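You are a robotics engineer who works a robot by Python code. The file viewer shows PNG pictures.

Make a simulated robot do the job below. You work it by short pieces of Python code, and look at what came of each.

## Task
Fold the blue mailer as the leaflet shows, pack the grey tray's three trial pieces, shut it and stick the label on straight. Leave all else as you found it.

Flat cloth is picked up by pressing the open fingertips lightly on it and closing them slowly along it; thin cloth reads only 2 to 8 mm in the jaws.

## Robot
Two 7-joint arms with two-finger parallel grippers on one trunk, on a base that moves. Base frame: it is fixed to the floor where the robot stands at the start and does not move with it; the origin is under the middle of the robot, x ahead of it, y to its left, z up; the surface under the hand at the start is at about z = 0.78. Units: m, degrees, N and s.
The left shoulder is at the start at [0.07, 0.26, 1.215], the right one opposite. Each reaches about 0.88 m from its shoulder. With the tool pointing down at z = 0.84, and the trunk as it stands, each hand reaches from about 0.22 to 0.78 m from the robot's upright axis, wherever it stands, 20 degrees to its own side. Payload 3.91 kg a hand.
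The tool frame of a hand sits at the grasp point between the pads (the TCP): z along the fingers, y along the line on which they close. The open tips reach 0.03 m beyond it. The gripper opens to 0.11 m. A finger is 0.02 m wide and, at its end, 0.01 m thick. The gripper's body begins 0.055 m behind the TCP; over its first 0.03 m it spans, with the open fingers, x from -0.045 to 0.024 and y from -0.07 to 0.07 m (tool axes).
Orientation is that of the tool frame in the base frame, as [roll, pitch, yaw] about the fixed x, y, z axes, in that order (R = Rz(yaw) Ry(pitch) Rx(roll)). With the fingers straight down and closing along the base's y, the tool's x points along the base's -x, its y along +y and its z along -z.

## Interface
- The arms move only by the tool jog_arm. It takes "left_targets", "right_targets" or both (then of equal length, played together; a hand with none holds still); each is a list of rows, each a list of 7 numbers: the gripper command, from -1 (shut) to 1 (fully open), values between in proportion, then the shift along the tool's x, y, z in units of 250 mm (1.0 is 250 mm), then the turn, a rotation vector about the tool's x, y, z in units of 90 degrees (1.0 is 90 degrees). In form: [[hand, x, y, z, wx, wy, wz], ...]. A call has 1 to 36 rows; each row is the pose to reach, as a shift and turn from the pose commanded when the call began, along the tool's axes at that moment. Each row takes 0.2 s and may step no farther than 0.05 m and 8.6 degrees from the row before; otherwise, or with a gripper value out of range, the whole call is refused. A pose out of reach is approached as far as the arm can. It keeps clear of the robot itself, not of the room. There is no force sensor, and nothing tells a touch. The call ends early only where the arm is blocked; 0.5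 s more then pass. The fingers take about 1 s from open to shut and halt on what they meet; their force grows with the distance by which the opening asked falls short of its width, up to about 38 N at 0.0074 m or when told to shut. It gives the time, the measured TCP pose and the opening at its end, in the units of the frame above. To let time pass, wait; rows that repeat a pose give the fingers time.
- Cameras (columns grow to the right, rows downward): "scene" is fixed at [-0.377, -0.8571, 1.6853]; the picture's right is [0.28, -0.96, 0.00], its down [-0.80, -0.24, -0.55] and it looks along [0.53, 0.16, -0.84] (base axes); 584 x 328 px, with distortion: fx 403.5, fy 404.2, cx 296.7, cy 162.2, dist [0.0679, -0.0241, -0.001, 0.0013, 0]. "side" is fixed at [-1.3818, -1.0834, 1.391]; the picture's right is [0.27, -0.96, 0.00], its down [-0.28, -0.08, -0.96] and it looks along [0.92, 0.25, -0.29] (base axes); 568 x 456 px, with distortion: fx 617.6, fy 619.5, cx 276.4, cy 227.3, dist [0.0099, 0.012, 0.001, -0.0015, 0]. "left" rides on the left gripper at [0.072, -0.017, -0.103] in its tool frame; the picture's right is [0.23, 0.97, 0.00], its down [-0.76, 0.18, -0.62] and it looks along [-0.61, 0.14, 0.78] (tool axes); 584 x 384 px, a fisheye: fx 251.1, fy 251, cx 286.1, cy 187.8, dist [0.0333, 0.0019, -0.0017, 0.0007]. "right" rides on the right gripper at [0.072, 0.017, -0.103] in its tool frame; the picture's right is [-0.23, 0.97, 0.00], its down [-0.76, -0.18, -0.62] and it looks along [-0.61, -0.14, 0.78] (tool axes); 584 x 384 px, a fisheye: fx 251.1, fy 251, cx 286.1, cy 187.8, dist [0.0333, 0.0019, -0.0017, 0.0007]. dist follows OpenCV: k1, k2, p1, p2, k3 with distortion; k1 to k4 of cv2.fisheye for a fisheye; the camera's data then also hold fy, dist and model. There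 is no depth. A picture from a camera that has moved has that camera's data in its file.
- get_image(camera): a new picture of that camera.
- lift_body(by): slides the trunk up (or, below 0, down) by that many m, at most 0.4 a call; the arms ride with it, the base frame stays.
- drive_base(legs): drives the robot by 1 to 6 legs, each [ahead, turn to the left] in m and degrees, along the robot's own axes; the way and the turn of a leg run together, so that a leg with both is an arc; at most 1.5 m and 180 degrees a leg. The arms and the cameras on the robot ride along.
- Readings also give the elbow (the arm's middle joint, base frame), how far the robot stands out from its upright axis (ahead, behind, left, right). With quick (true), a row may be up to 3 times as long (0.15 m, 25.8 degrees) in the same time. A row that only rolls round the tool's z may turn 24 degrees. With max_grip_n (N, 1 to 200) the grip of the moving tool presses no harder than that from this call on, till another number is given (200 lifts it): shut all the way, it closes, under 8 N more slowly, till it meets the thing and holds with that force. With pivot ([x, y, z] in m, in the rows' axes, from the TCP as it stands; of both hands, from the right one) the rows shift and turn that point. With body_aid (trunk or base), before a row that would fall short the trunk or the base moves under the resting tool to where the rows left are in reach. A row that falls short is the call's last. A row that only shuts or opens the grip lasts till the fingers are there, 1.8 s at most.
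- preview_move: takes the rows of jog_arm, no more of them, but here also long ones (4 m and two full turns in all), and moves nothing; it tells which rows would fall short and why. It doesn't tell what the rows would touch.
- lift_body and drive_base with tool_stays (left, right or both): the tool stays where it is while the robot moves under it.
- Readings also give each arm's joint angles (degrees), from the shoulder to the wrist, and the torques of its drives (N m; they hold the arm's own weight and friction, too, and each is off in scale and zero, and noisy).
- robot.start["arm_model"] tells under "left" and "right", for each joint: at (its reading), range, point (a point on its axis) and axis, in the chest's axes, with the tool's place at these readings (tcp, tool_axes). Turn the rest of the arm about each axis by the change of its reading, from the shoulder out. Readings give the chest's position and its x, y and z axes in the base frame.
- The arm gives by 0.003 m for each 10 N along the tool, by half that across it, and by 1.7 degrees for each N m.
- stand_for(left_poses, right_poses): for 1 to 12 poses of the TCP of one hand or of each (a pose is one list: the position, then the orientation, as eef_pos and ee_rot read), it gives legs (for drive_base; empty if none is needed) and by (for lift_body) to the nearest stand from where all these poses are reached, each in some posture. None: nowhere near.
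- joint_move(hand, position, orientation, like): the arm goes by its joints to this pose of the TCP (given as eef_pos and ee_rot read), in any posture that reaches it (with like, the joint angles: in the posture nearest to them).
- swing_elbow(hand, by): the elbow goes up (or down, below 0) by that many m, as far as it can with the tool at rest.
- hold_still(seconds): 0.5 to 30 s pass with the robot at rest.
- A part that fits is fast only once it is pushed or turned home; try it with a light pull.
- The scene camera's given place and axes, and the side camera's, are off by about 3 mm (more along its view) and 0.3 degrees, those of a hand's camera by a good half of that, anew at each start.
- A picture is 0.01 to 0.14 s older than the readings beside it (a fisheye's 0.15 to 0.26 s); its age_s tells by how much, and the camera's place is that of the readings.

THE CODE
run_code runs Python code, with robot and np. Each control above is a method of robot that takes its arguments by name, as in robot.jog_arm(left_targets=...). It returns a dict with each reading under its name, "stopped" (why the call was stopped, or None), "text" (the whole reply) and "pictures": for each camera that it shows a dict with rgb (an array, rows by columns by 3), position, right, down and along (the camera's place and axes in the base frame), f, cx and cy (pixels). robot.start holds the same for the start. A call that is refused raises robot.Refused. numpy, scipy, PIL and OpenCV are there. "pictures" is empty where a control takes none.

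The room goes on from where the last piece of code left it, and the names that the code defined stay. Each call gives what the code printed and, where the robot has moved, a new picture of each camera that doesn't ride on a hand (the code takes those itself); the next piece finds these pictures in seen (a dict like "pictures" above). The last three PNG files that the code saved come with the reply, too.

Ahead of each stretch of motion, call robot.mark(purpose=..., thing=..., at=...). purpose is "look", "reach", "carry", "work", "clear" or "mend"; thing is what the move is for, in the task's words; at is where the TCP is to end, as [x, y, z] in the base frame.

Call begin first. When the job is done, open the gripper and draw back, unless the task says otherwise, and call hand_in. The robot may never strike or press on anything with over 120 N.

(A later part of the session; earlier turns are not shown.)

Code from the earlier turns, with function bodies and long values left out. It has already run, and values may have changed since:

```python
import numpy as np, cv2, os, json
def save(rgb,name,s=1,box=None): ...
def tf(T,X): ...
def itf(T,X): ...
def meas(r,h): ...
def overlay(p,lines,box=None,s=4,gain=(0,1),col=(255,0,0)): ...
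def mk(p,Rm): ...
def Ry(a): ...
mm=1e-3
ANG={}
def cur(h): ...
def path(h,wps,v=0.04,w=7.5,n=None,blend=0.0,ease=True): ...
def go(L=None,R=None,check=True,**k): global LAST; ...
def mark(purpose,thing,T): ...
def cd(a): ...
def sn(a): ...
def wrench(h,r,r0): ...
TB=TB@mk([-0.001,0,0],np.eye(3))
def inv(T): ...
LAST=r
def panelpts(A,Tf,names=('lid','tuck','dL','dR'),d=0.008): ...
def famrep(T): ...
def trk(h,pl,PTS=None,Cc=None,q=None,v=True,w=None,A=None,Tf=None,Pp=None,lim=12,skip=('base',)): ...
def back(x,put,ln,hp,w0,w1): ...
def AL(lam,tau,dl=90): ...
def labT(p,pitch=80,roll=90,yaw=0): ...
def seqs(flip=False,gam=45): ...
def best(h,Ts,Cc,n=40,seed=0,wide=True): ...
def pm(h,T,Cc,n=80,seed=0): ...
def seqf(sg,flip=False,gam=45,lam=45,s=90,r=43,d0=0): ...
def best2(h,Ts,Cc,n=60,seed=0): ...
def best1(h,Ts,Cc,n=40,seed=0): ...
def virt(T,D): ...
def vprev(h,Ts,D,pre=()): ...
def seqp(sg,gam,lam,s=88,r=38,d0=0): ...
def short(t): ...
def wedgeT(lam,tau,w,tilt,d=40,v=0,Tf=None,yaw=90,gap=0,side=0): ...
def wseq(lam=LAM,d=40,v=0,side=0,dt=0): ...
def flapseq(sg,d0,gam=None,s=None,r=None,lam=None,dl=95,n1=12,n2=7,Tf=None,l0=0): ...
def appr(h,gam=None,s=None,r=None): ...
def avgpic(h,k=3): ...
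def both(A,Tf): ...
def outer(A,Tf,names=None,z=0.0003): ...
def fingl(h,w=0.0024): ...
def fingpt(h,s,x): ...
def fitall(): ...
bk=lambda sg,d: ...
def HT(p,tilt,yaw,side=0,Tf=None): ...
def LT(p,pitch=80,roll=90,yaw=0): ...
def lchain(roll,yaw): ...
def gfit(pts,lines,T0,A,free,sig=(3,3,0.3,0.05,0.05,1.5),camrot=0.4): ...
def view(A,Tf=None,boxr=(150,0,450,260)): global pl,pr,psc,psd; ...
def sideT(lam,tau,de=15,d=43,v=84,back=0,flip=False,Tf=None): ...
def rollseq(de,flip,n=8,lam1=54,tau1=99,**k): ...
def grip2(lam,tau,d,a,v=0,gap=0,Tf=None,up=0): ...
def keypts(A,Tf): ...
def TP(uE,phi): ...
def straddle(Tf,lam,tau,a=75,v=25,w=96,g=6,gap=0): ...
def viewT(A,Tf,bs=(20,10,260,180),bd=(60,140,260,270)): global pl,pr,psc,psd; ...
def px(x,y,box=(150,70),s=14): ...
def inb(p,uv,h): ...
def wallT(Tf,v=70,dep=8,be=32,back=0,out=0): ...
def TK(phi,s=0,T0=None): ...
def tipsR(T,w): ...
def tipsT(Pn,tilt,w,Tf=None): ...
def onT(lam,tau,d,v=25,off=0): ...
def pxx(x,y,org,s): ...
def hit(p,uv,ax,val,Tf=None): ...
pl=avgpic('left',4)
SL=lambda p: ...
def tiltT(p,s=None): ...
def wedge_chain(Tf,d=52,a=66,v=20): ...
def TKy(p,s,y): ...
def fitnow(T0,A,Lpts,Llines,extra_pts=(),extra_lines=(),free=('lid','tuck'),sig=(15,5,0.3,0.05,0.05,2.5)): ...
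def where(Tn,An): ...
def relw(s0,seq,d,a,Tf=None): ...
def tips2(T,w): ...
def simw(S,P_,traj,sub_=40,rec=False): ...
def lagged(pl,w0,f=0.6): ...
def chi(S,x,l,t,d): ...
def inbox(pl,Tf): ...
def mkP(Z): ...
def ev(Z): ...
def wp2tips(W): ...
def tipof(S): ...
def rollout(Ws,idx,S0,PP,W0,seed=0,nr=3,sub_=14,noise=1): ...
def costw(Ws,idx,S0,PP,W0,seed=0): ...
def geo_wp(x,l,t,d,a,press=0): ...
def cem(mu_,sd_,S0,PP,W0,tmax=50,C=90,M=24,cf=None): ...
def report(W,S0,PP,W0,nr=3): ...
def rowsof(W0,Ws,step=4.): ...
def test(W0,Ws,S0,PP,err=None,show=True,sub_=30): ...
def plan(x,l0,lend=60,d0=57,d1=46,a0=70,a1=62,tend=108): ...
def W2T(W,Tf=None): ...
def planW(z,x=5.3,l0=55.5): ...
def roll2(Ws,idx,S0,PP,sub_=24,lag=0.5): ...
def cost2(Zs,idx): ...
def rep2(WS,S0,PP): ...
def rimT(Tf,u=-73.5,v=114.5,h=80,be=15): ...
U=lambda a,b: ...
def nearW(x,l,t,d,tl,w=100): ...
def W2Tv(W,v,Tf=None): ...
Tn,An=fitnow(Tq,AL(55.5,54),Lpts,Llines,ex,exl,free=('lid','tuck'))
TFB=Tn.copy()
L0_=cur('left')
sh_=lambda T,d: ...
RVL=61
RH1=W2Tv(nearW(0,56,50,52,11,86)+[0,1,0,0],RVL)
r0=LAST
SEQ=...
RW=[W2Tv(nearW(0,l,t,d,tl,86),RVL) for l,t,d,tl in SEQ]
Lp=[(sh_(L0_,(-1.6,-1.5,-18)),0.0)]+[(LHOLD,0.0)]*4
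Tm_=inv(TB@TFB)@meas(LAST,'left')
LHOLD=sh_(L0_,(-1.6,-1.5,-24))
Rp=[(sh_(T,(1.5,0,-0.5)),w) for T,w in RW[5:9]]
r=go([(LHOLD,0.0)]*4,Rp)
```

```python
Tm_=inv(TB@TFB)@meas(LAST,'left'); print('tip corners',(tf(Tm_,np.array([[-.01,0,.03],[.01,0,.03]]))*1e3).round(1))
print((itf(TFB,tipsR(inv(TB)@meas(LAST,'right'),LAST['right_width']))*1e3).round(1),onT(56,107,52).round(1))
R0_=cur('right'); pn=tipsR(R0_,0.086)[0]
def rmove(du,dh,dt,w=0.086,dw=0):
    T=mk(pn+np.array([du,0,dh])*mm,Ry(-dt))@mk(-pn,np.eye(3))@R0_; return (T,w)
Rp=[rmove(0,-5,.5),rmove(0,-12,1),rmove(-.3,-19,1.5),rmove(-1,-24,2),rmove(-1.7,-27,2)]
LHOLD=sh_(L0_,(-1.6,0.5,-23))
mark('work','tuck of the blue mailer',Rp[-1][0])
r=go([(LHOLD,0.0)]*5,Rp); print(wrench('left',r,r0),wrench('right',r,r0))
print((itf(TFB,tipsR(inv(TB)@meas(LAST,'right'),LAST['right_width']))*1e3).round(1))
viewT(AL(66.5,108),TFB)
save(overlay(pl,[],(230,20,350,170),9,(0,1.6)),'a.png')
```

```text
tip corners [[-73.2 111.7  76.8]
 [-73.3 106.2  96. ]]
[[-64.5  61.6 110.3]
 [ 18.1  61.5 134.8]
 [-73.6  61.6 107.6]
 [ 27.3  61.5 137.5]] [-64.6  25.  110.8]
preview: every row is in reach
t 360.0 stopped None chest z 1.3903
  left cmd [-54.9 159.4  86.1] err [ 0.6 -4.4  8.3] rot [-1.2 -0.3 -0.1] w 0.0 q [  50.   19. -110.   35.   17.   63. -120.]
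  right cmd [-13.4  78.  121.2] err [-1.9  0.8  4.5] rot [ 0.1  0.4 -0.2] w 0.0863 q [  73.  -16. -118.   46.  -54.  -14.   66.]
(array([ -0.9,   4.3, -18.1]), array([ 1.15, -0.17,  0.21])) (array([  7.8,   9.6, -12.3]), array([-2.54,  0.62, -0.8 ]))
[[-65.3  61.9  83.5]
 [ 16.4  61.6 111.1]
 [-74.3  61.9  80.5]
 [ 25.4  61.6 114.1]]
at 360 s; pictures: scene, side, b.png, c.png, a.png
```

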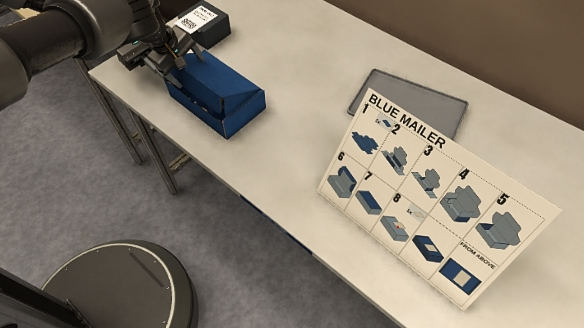

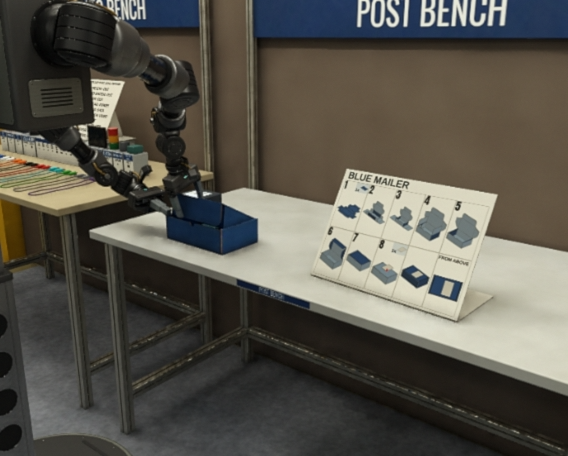

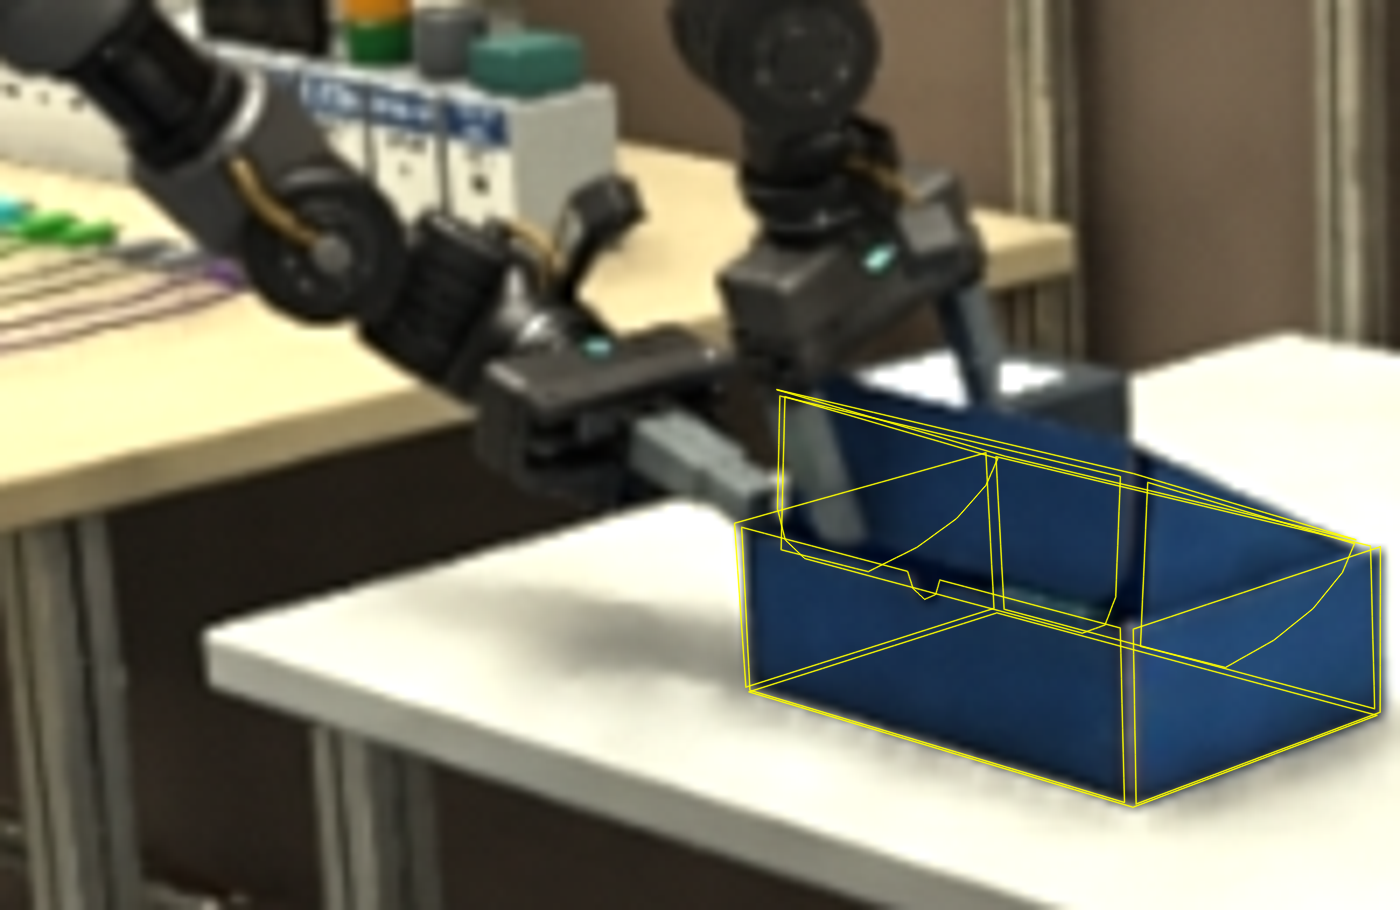

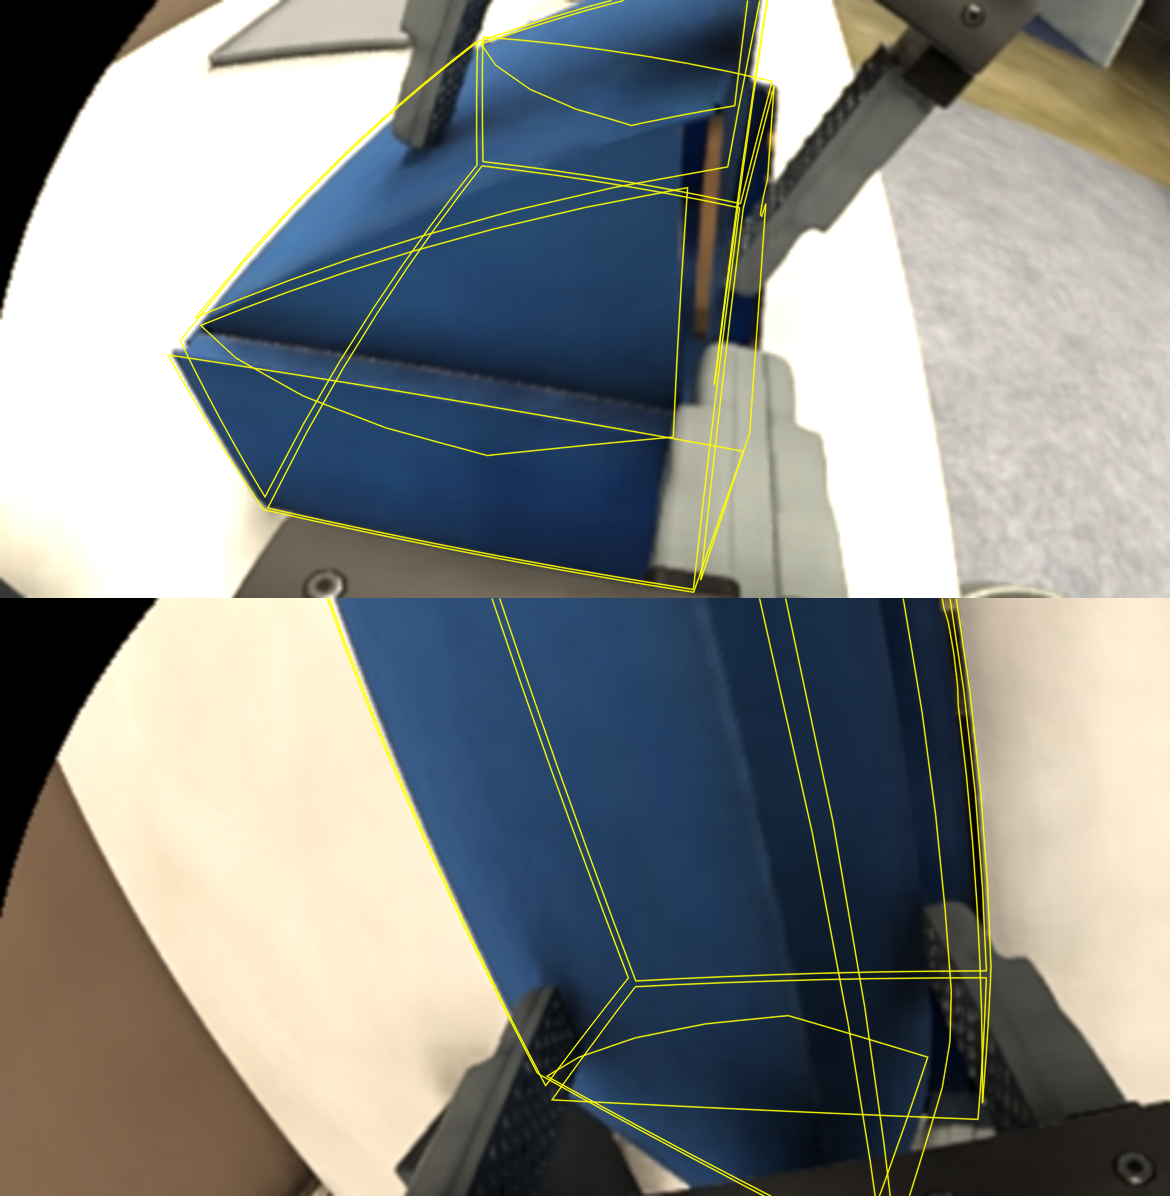

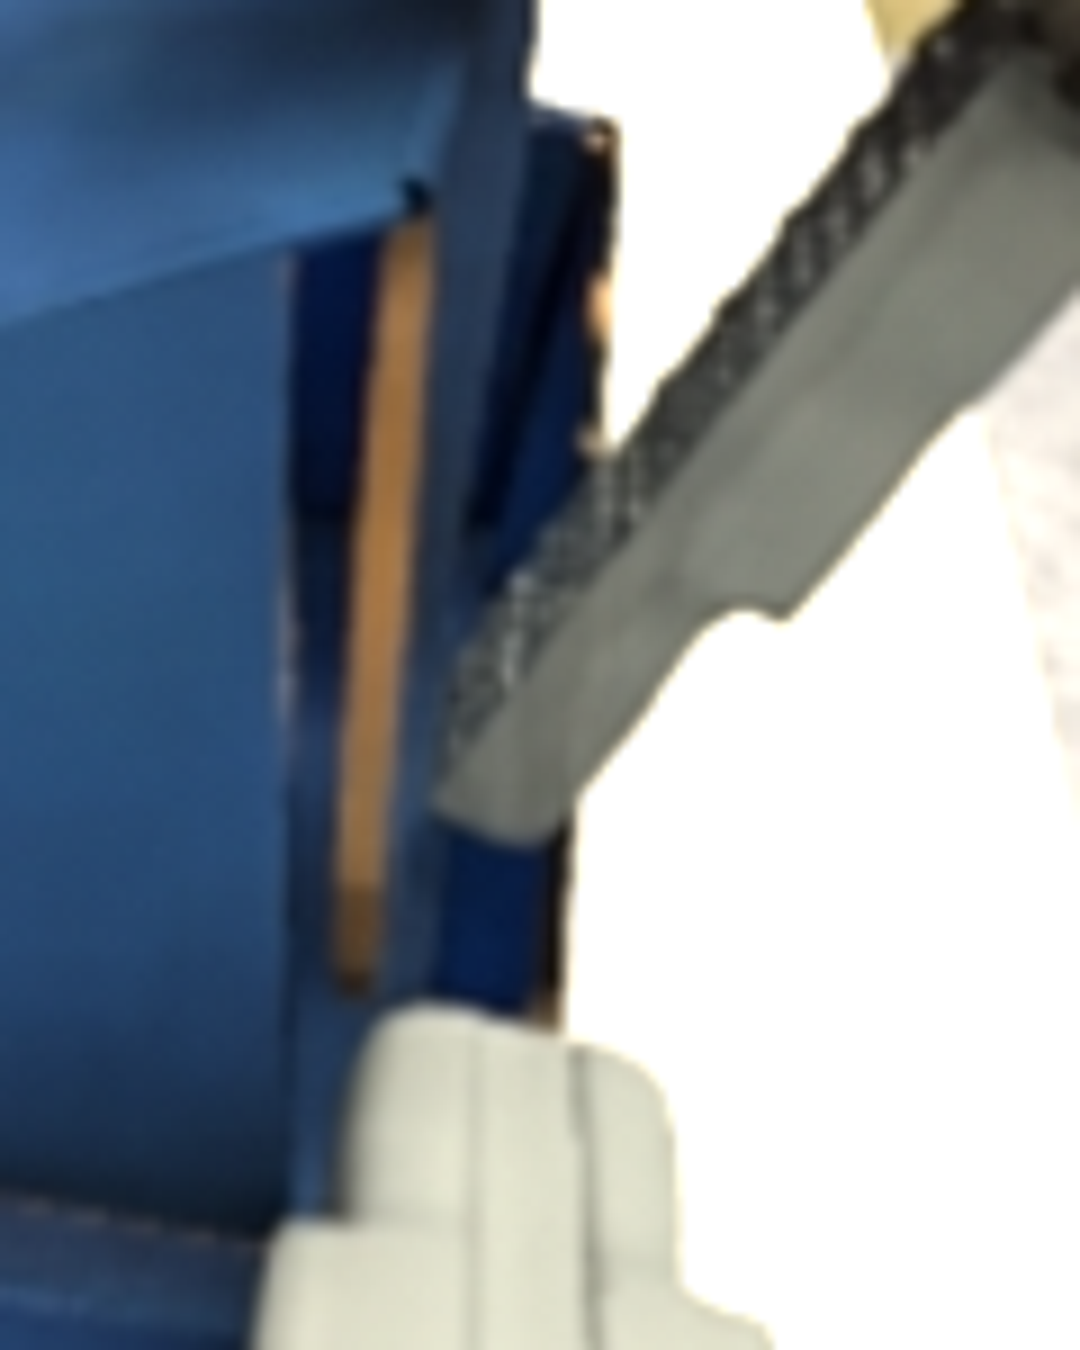

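```python
R0_=cur('right'); pn=tipsR(R0_,0.086)[0]
Rp=[rmove(0,0,-2),rmove(-.5,0,-4),rmove(-1,0,-6),rmove(-1.5,0.3,-8)]
for T_,w_ in Rp: print((itf(TFB,tipsR(T_,w_)[:2])*1e3).round(1).tolist())
mark('work','lid of the blue mailer',Rp[-1][0])
r=go(None,Rp); print(wrench('left',r,r0),wrench('right',r,r0))
print((itf(TFB,tipsR(inv(TB)@meas(LAST,'right'),LAST['right_width']))*1e3).round(1))
viewT(AL(70,108),TFB)
save(overlay(pl,[],(230,40,350,190),9,(0,1.6)),'a.png')
```

```text
[[-63.1, 61.0, 78.9], [19.2, 61.0, 104.1]]
[[-63.6, 61.0, 78.9], [19.5, 61.0, 101.2]]
[[-64.1, 61.0, 78.9], [19.7, 61.0, 98.3]]
[[-64.6, 61.0, 79.2], [19.9, 61.0, 95.6]]
preview: every row is in reach
t 361.2 stopped None chest z 1.3899
  left cmd [-54.9 159.4  86.1] err [ 0.6 -4.4  8.4] rot [-1.2 -0.4 -0.1] w 0.0 q [  50.   19. -110.   35.   17.   63. -120.]
  right cmd [ -9.3  78.  116.8] err [ 0.1 -0.5  4. ] rot [-0.2 -0.9 -0.3] w 0.0863 q [  70.  -21. -120.   28.  -57.    0.   58.]
(array([-10.2,   4.3,  -9.5]), array([ 2.81, -0.5 ,  1.54])) (array([ 57.3,  47.1, -41.2]), array([-12.68,  11.71,  -2.47]))
[[-64.   60.5  82.6]
 [ 20.5  60.2 100.4]
 [-73.3  60.5  80.6]
 [ 29.8  60.1 102.3]]
at 361 s; pictures: scene, side, b.png, c.png, a.png
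```

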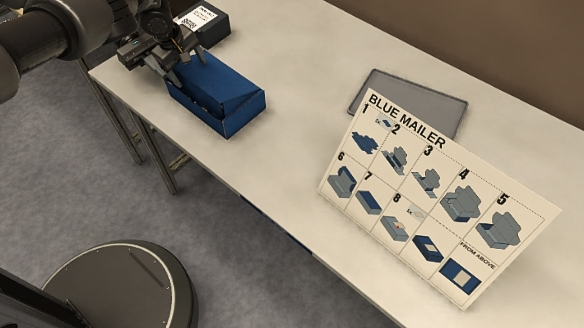

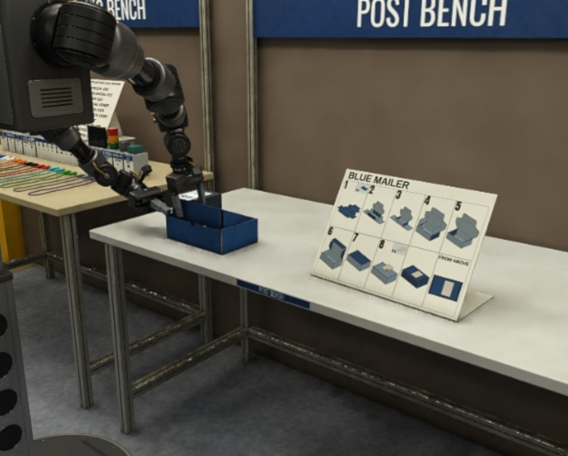

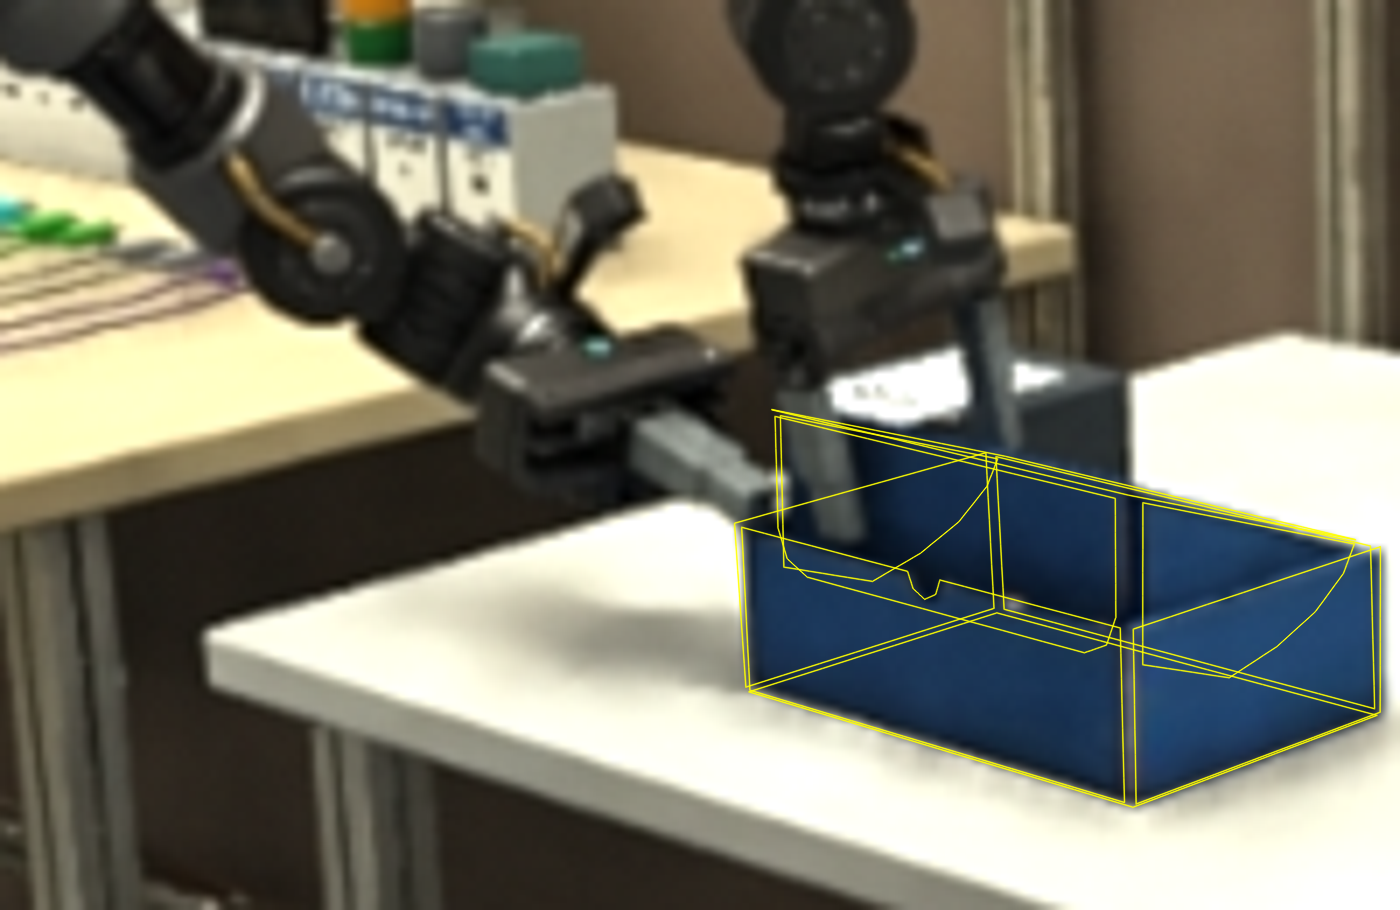

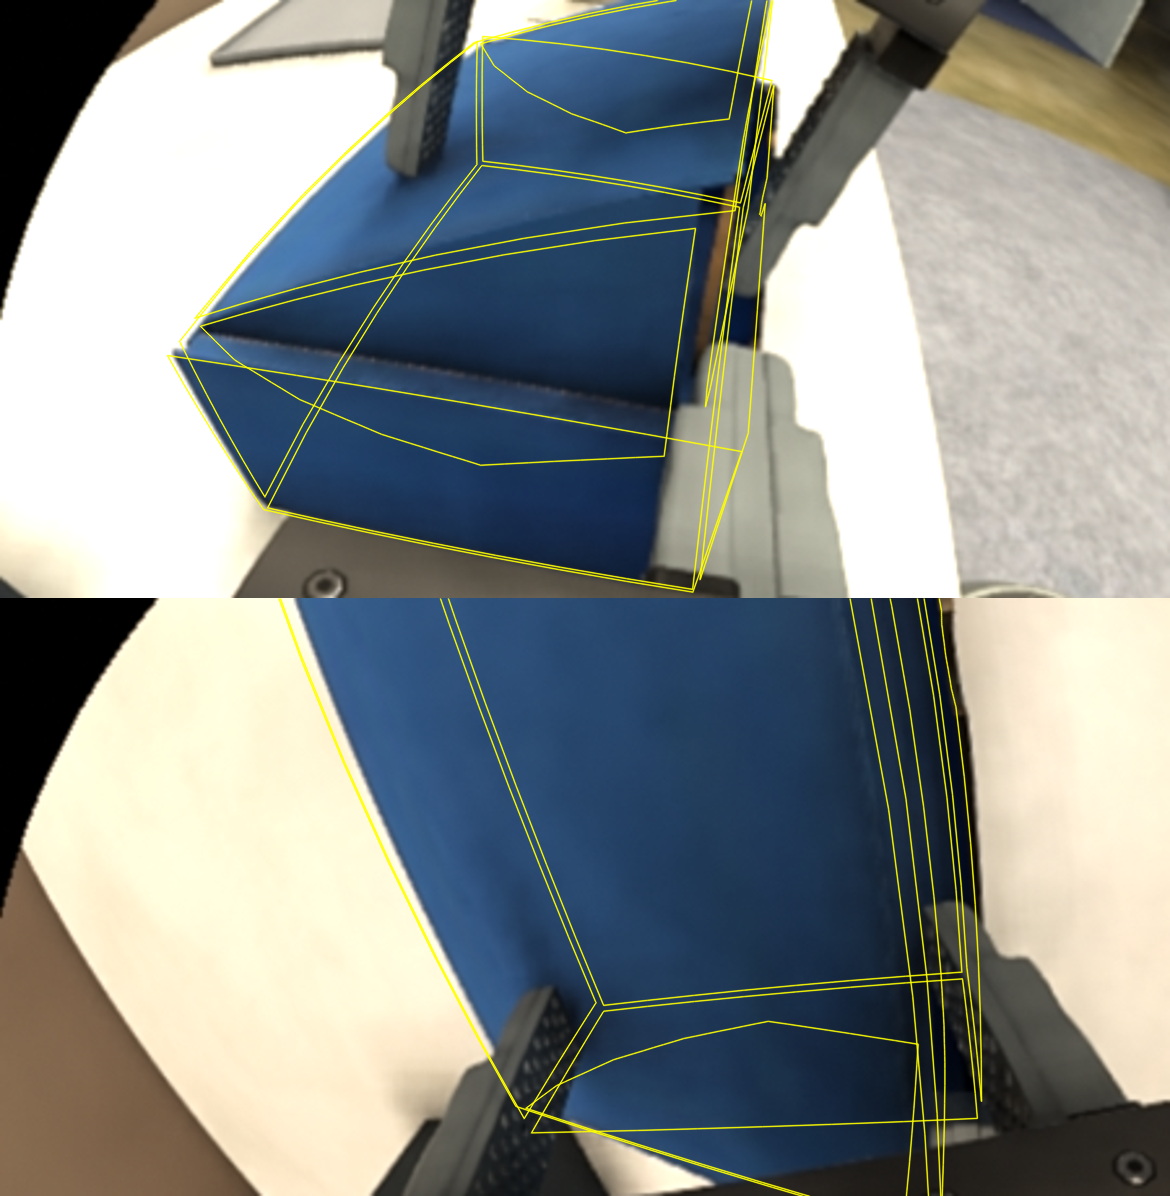

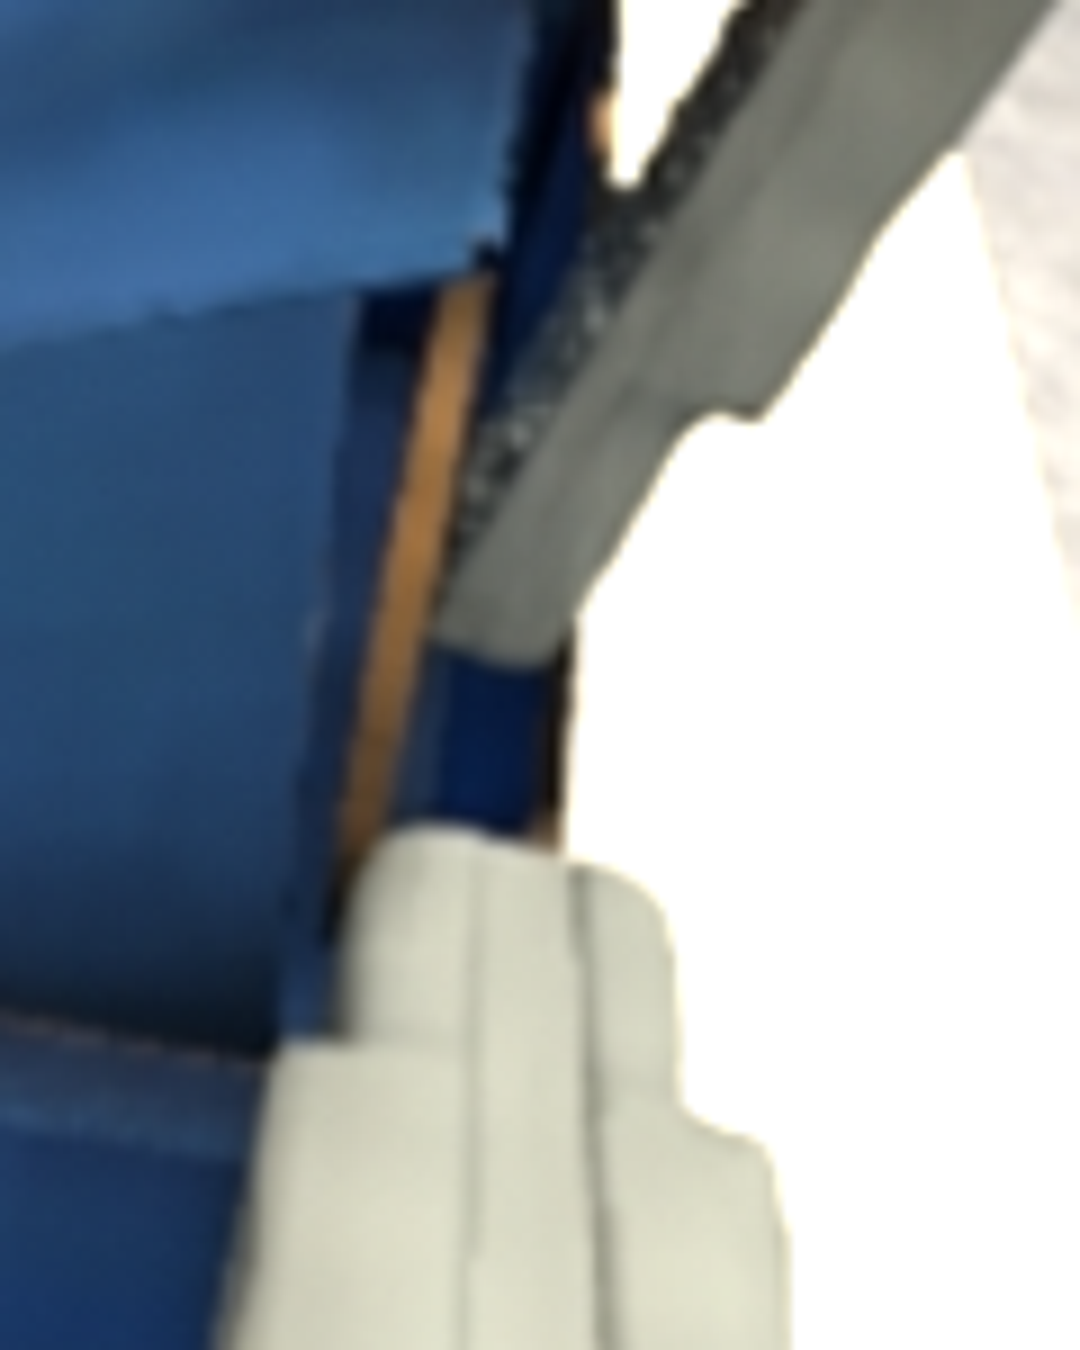

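```python
def farT(Pf,tilt,w,Tf=None):
    e=np.array([cd(tilt),0,sn(tilt)]); return tipsT(np.array(Pf)-e*w,tilt,w,Tf),w*mm
pf=itf(TFB,tipsR(cur('right'),0.086)[1:2])[0]*1e3; print(pf)
Rp=[farT(pf+[-.5,0,0],10,93),farT(pf+[-1,0,0],9.3,101),farT(pf+[-1,0,0],9.3,108),farT(pf+[-1,0,0],10,108),farT(pf+[-1,0,0],10.5,108),farT(pf+[-1,0,-.5],11,108)]
Lp=[(LHOLD,0.0)]*3+[(sh_(L0_,(-1.6,0,-13)),0.0),(sh_(L0_,(-2,6,-6)),0.0),(sh_(L0_,(-3,20,0)),0.0)]
Rp+=[farT(pf+[-2,0,-3],12,108),farT(pf+[-3.2,0,-7],13.5,108),farT(pf+[-4.2,0,-11],15,108),farT(pf+[-5,0,-14.5],16,108)]
Lp+=[(sh_(L0_,(-4,34,4)),0.0),(sh_(L0_,(-4,42,6)),0.0)]
for T_,w_ in Rp: print((itf(TFB,tipsR(T_,w_)[[0,2,1]])*1e3).round(1)[:,[0,2]].tolist())
trk('right',Rp[::2],PTS=panelpts(AL(80,95),TFB),A=AL(80,95),lim=-50)
r1=LAST
mark('work','lid of the blue mailer',Rp[-1][0])
r=go(Lp,Rp); print(wrench('right',r,r1))
print((itf(TFB,tipsR(inv(TB)@meas(LAST,'right'),LAST['right_width']))*1e3).round(1))
viewT(AL(84,93),TFB)
```

```text
[19.85733715 60.99368211 95.62458515]
[[-72.2, 79.5], [-81.6, 77.8], [19.4, 95.6]]
[[-80.8, 79.3], [-90.2, 77.8], [18.9, 95.6]]
[[-87.7, 78.2], [-97.1, 76.6], [18.9, 95.6]]
[[-87.5, 76.9], [-96.9, 75.2], [18.9, 95.6]]
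[[-87.3, 75.9], [-96.7, 74.2], [18.9, 95.6]]
[[-87.2, 74.5], [-96.5, 72.7], [18.9, 95.1]]
[[-87.8, 70.2], [-97.1, 68.2], [17.9, 92.6]]
[[-88.4, 63.4], [-97.6, 61.2], [16.7, 88.6]]
[[-88.7, 56.7], [-97.8, 54.2], [15.7, 84.6]]
[[-89.0, 51.4], [-98.1, 48.7], [14.9, 81.1]]
  [-13.  78. 117.] [  69.  -23. -122.   22.  -57.    5.   56.] e 7.6 m 0 lid 158 leaf 435  
  [-21.  78. 116.] [  70.  -22. -120.   26.  -58.    2.   56.] e 0.0 m 1 lid 159 leaf 442  
  [-21.  78. 115.] [  70.  -20. -118.   30.  -57.   -1.   57.] e 0.0 m 3 lid 157 leaf 442  
  [-22.  78. 111.] [  69.  -19. -117.   33.  -57.   -5.   58.] e 0.0 m 4 lid 152 leaf 441  
  [-26.  78. 100.] [  68.  -18. -117.   37.  -54.  -11.   60.] e 0.0 m 5 lid 140 leaf 432  
preview: every row is in reach
t 363.6 stopped None chest z 1.3897
  left cmd [-57.3 200.9 115.1] err [-1.2  0.8  1.4] rot [0.1 0.2 0.3] w 0.0 q [  54.   28. -114.   46.   18.   60. -119.]
  right cmd [-26.5  78.1  95. ] err [0.3 1.7 3.8] rot [-0.  -0.5 -0.2] w 0.1087 q [  69.  -17. -118.   41.  -53.  -13.   64.]
(array([-16.8, -14.7,  13.1]), array([ 3.23, -2.22,  0.66]))
[[-88.6  62.8  54.6]
 [ 15.6  62.5  85.5]
 [-97.7  62.8  51.9]
 [ 24.7  62.5  88.2]]
at 364 s; pictures: scene, side, a.png, b.png, c.png
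```

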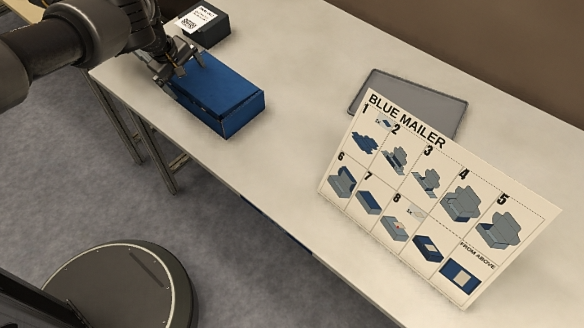

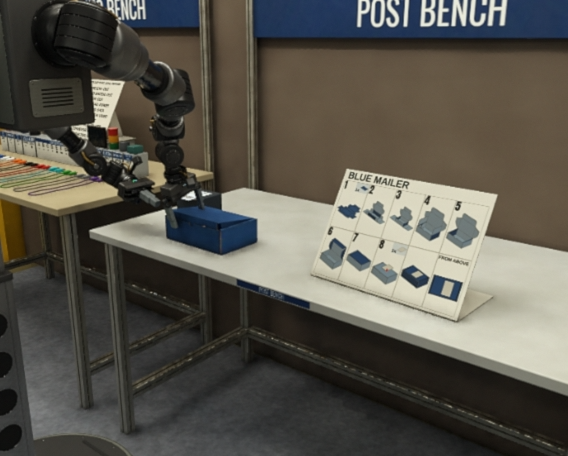

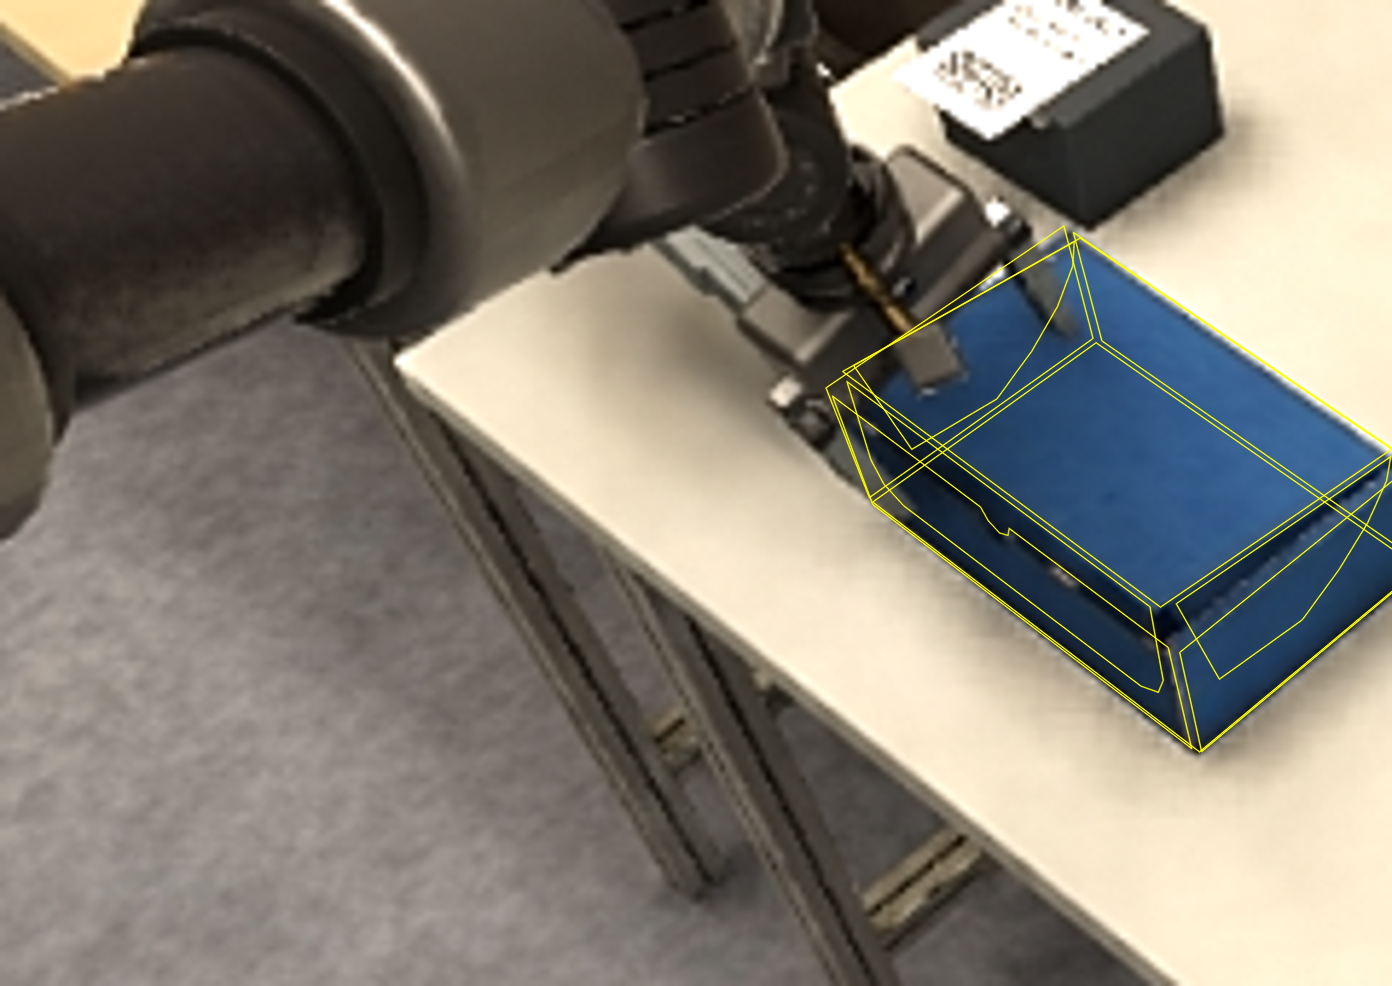

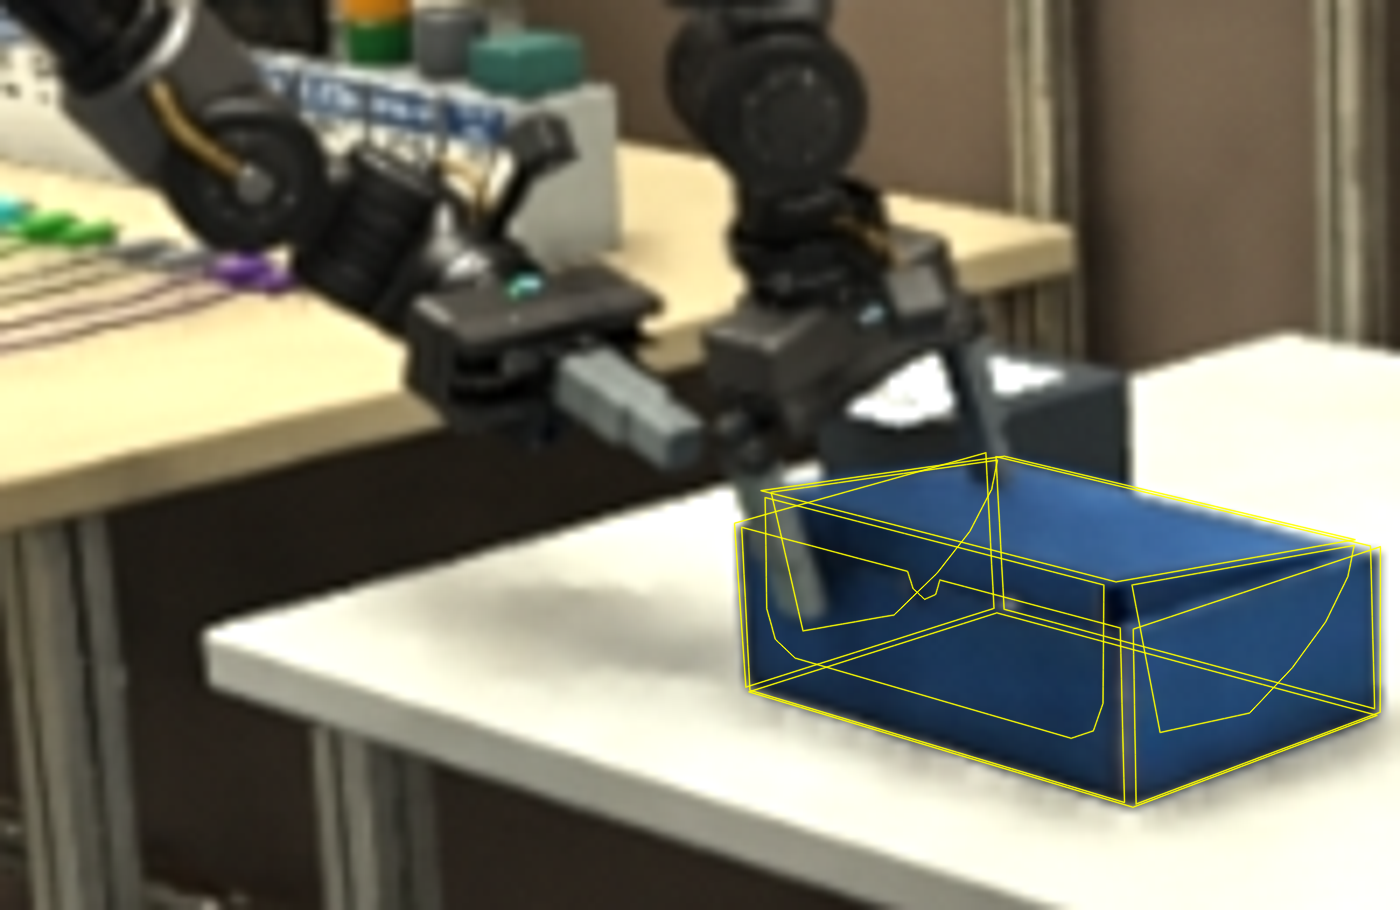

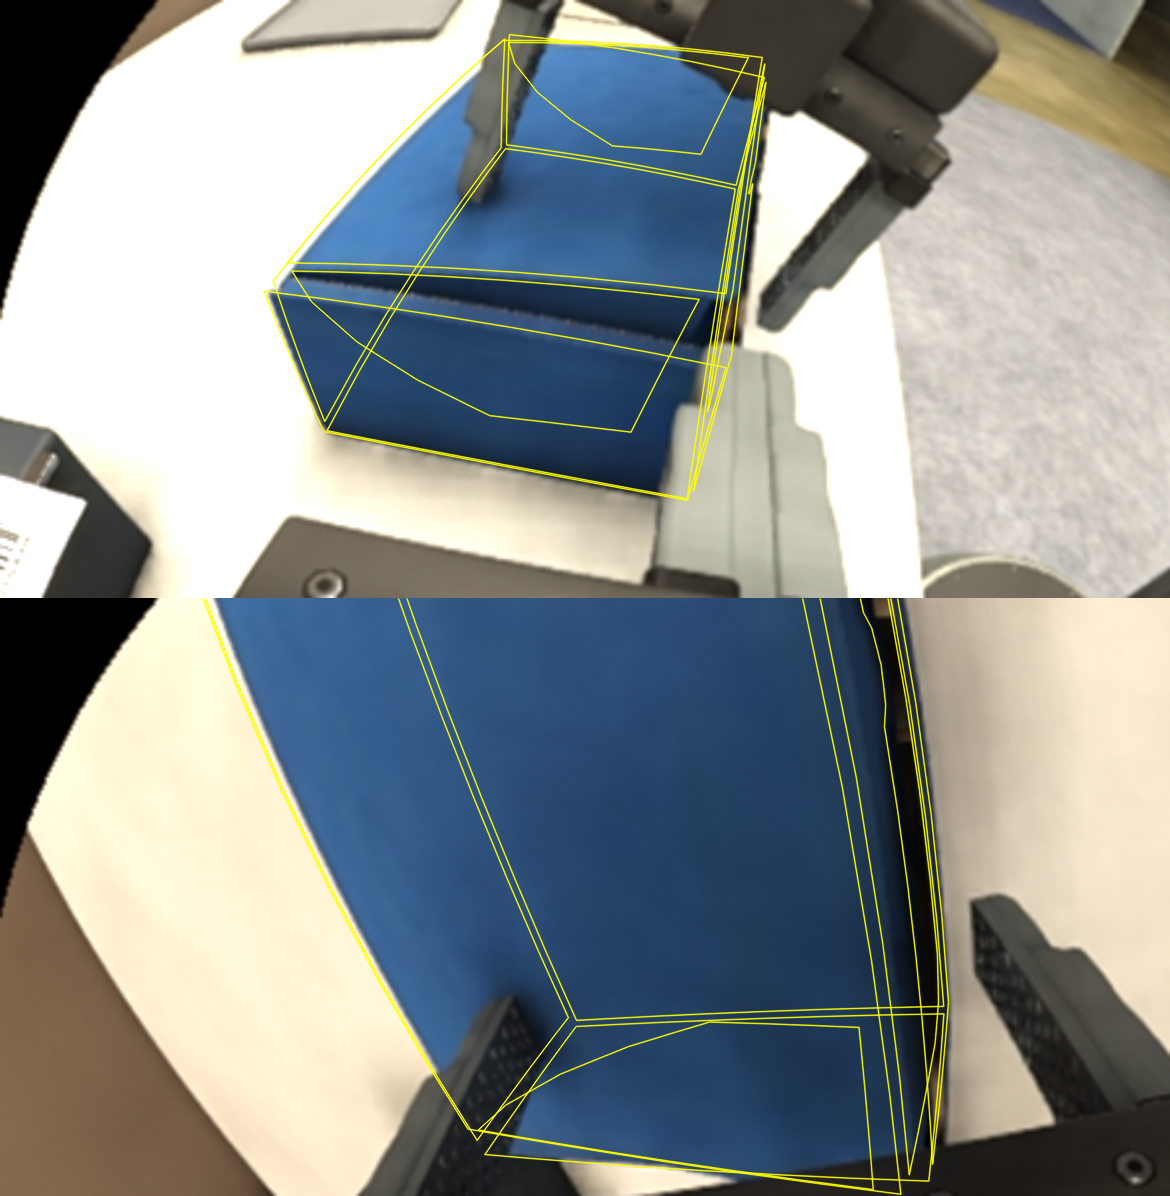

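```python
Rp=[farT(pf+[-5.3,0,-17.5],16,108),farT(pf+[-5.5,0,-20.5],16,108),farT(pf+[-5.5,0,-23],16,108)]
r1=LAST
mark('work','lid of the blue mailer',Rp[-1][0])
r=go(None,Rp); print(wrench('right',r,r1))
print((itf(TFB,tipsR(inv(TB)@meas(LAST,'right'),LAST['right_width']))*1e3).round(1))
viewT(AL(90,90),TFB)
save(overlay(pl,[],(90,0,320,170),6,(0,1.5)),'a.png')
```

```text
preview: every row is in reach
t 364.6 stopped None chest z 1.3889
  left cmd [-57.3 200.9 115.1] err [-1.5  0.1  1.6] rot [ 0.1  0.2 -0. ] w 0.0 q [  54.   28. -114.   46.   18.   60. -119.]
  right cmd [-27.   78.1  86.5] err [0.6 1.5 3.9] rot [-0.  -0.6 -0.2] w 0.1087 q [  68.  -17. -119.   39.  -52.  -12.   62.]
(array([ 8.2, 10. , -9.7]), array([-2.1 ,  1.29, -0.49]))
[[-88.7  62.6  46.2]
 [ 15.5  62.3  77.2]
 [-97.8  62.7  43.5]
 [ 24.6  62.3  80. ]]
at 365 s; pictures: scene, side, b.png, c.png, a.png
```

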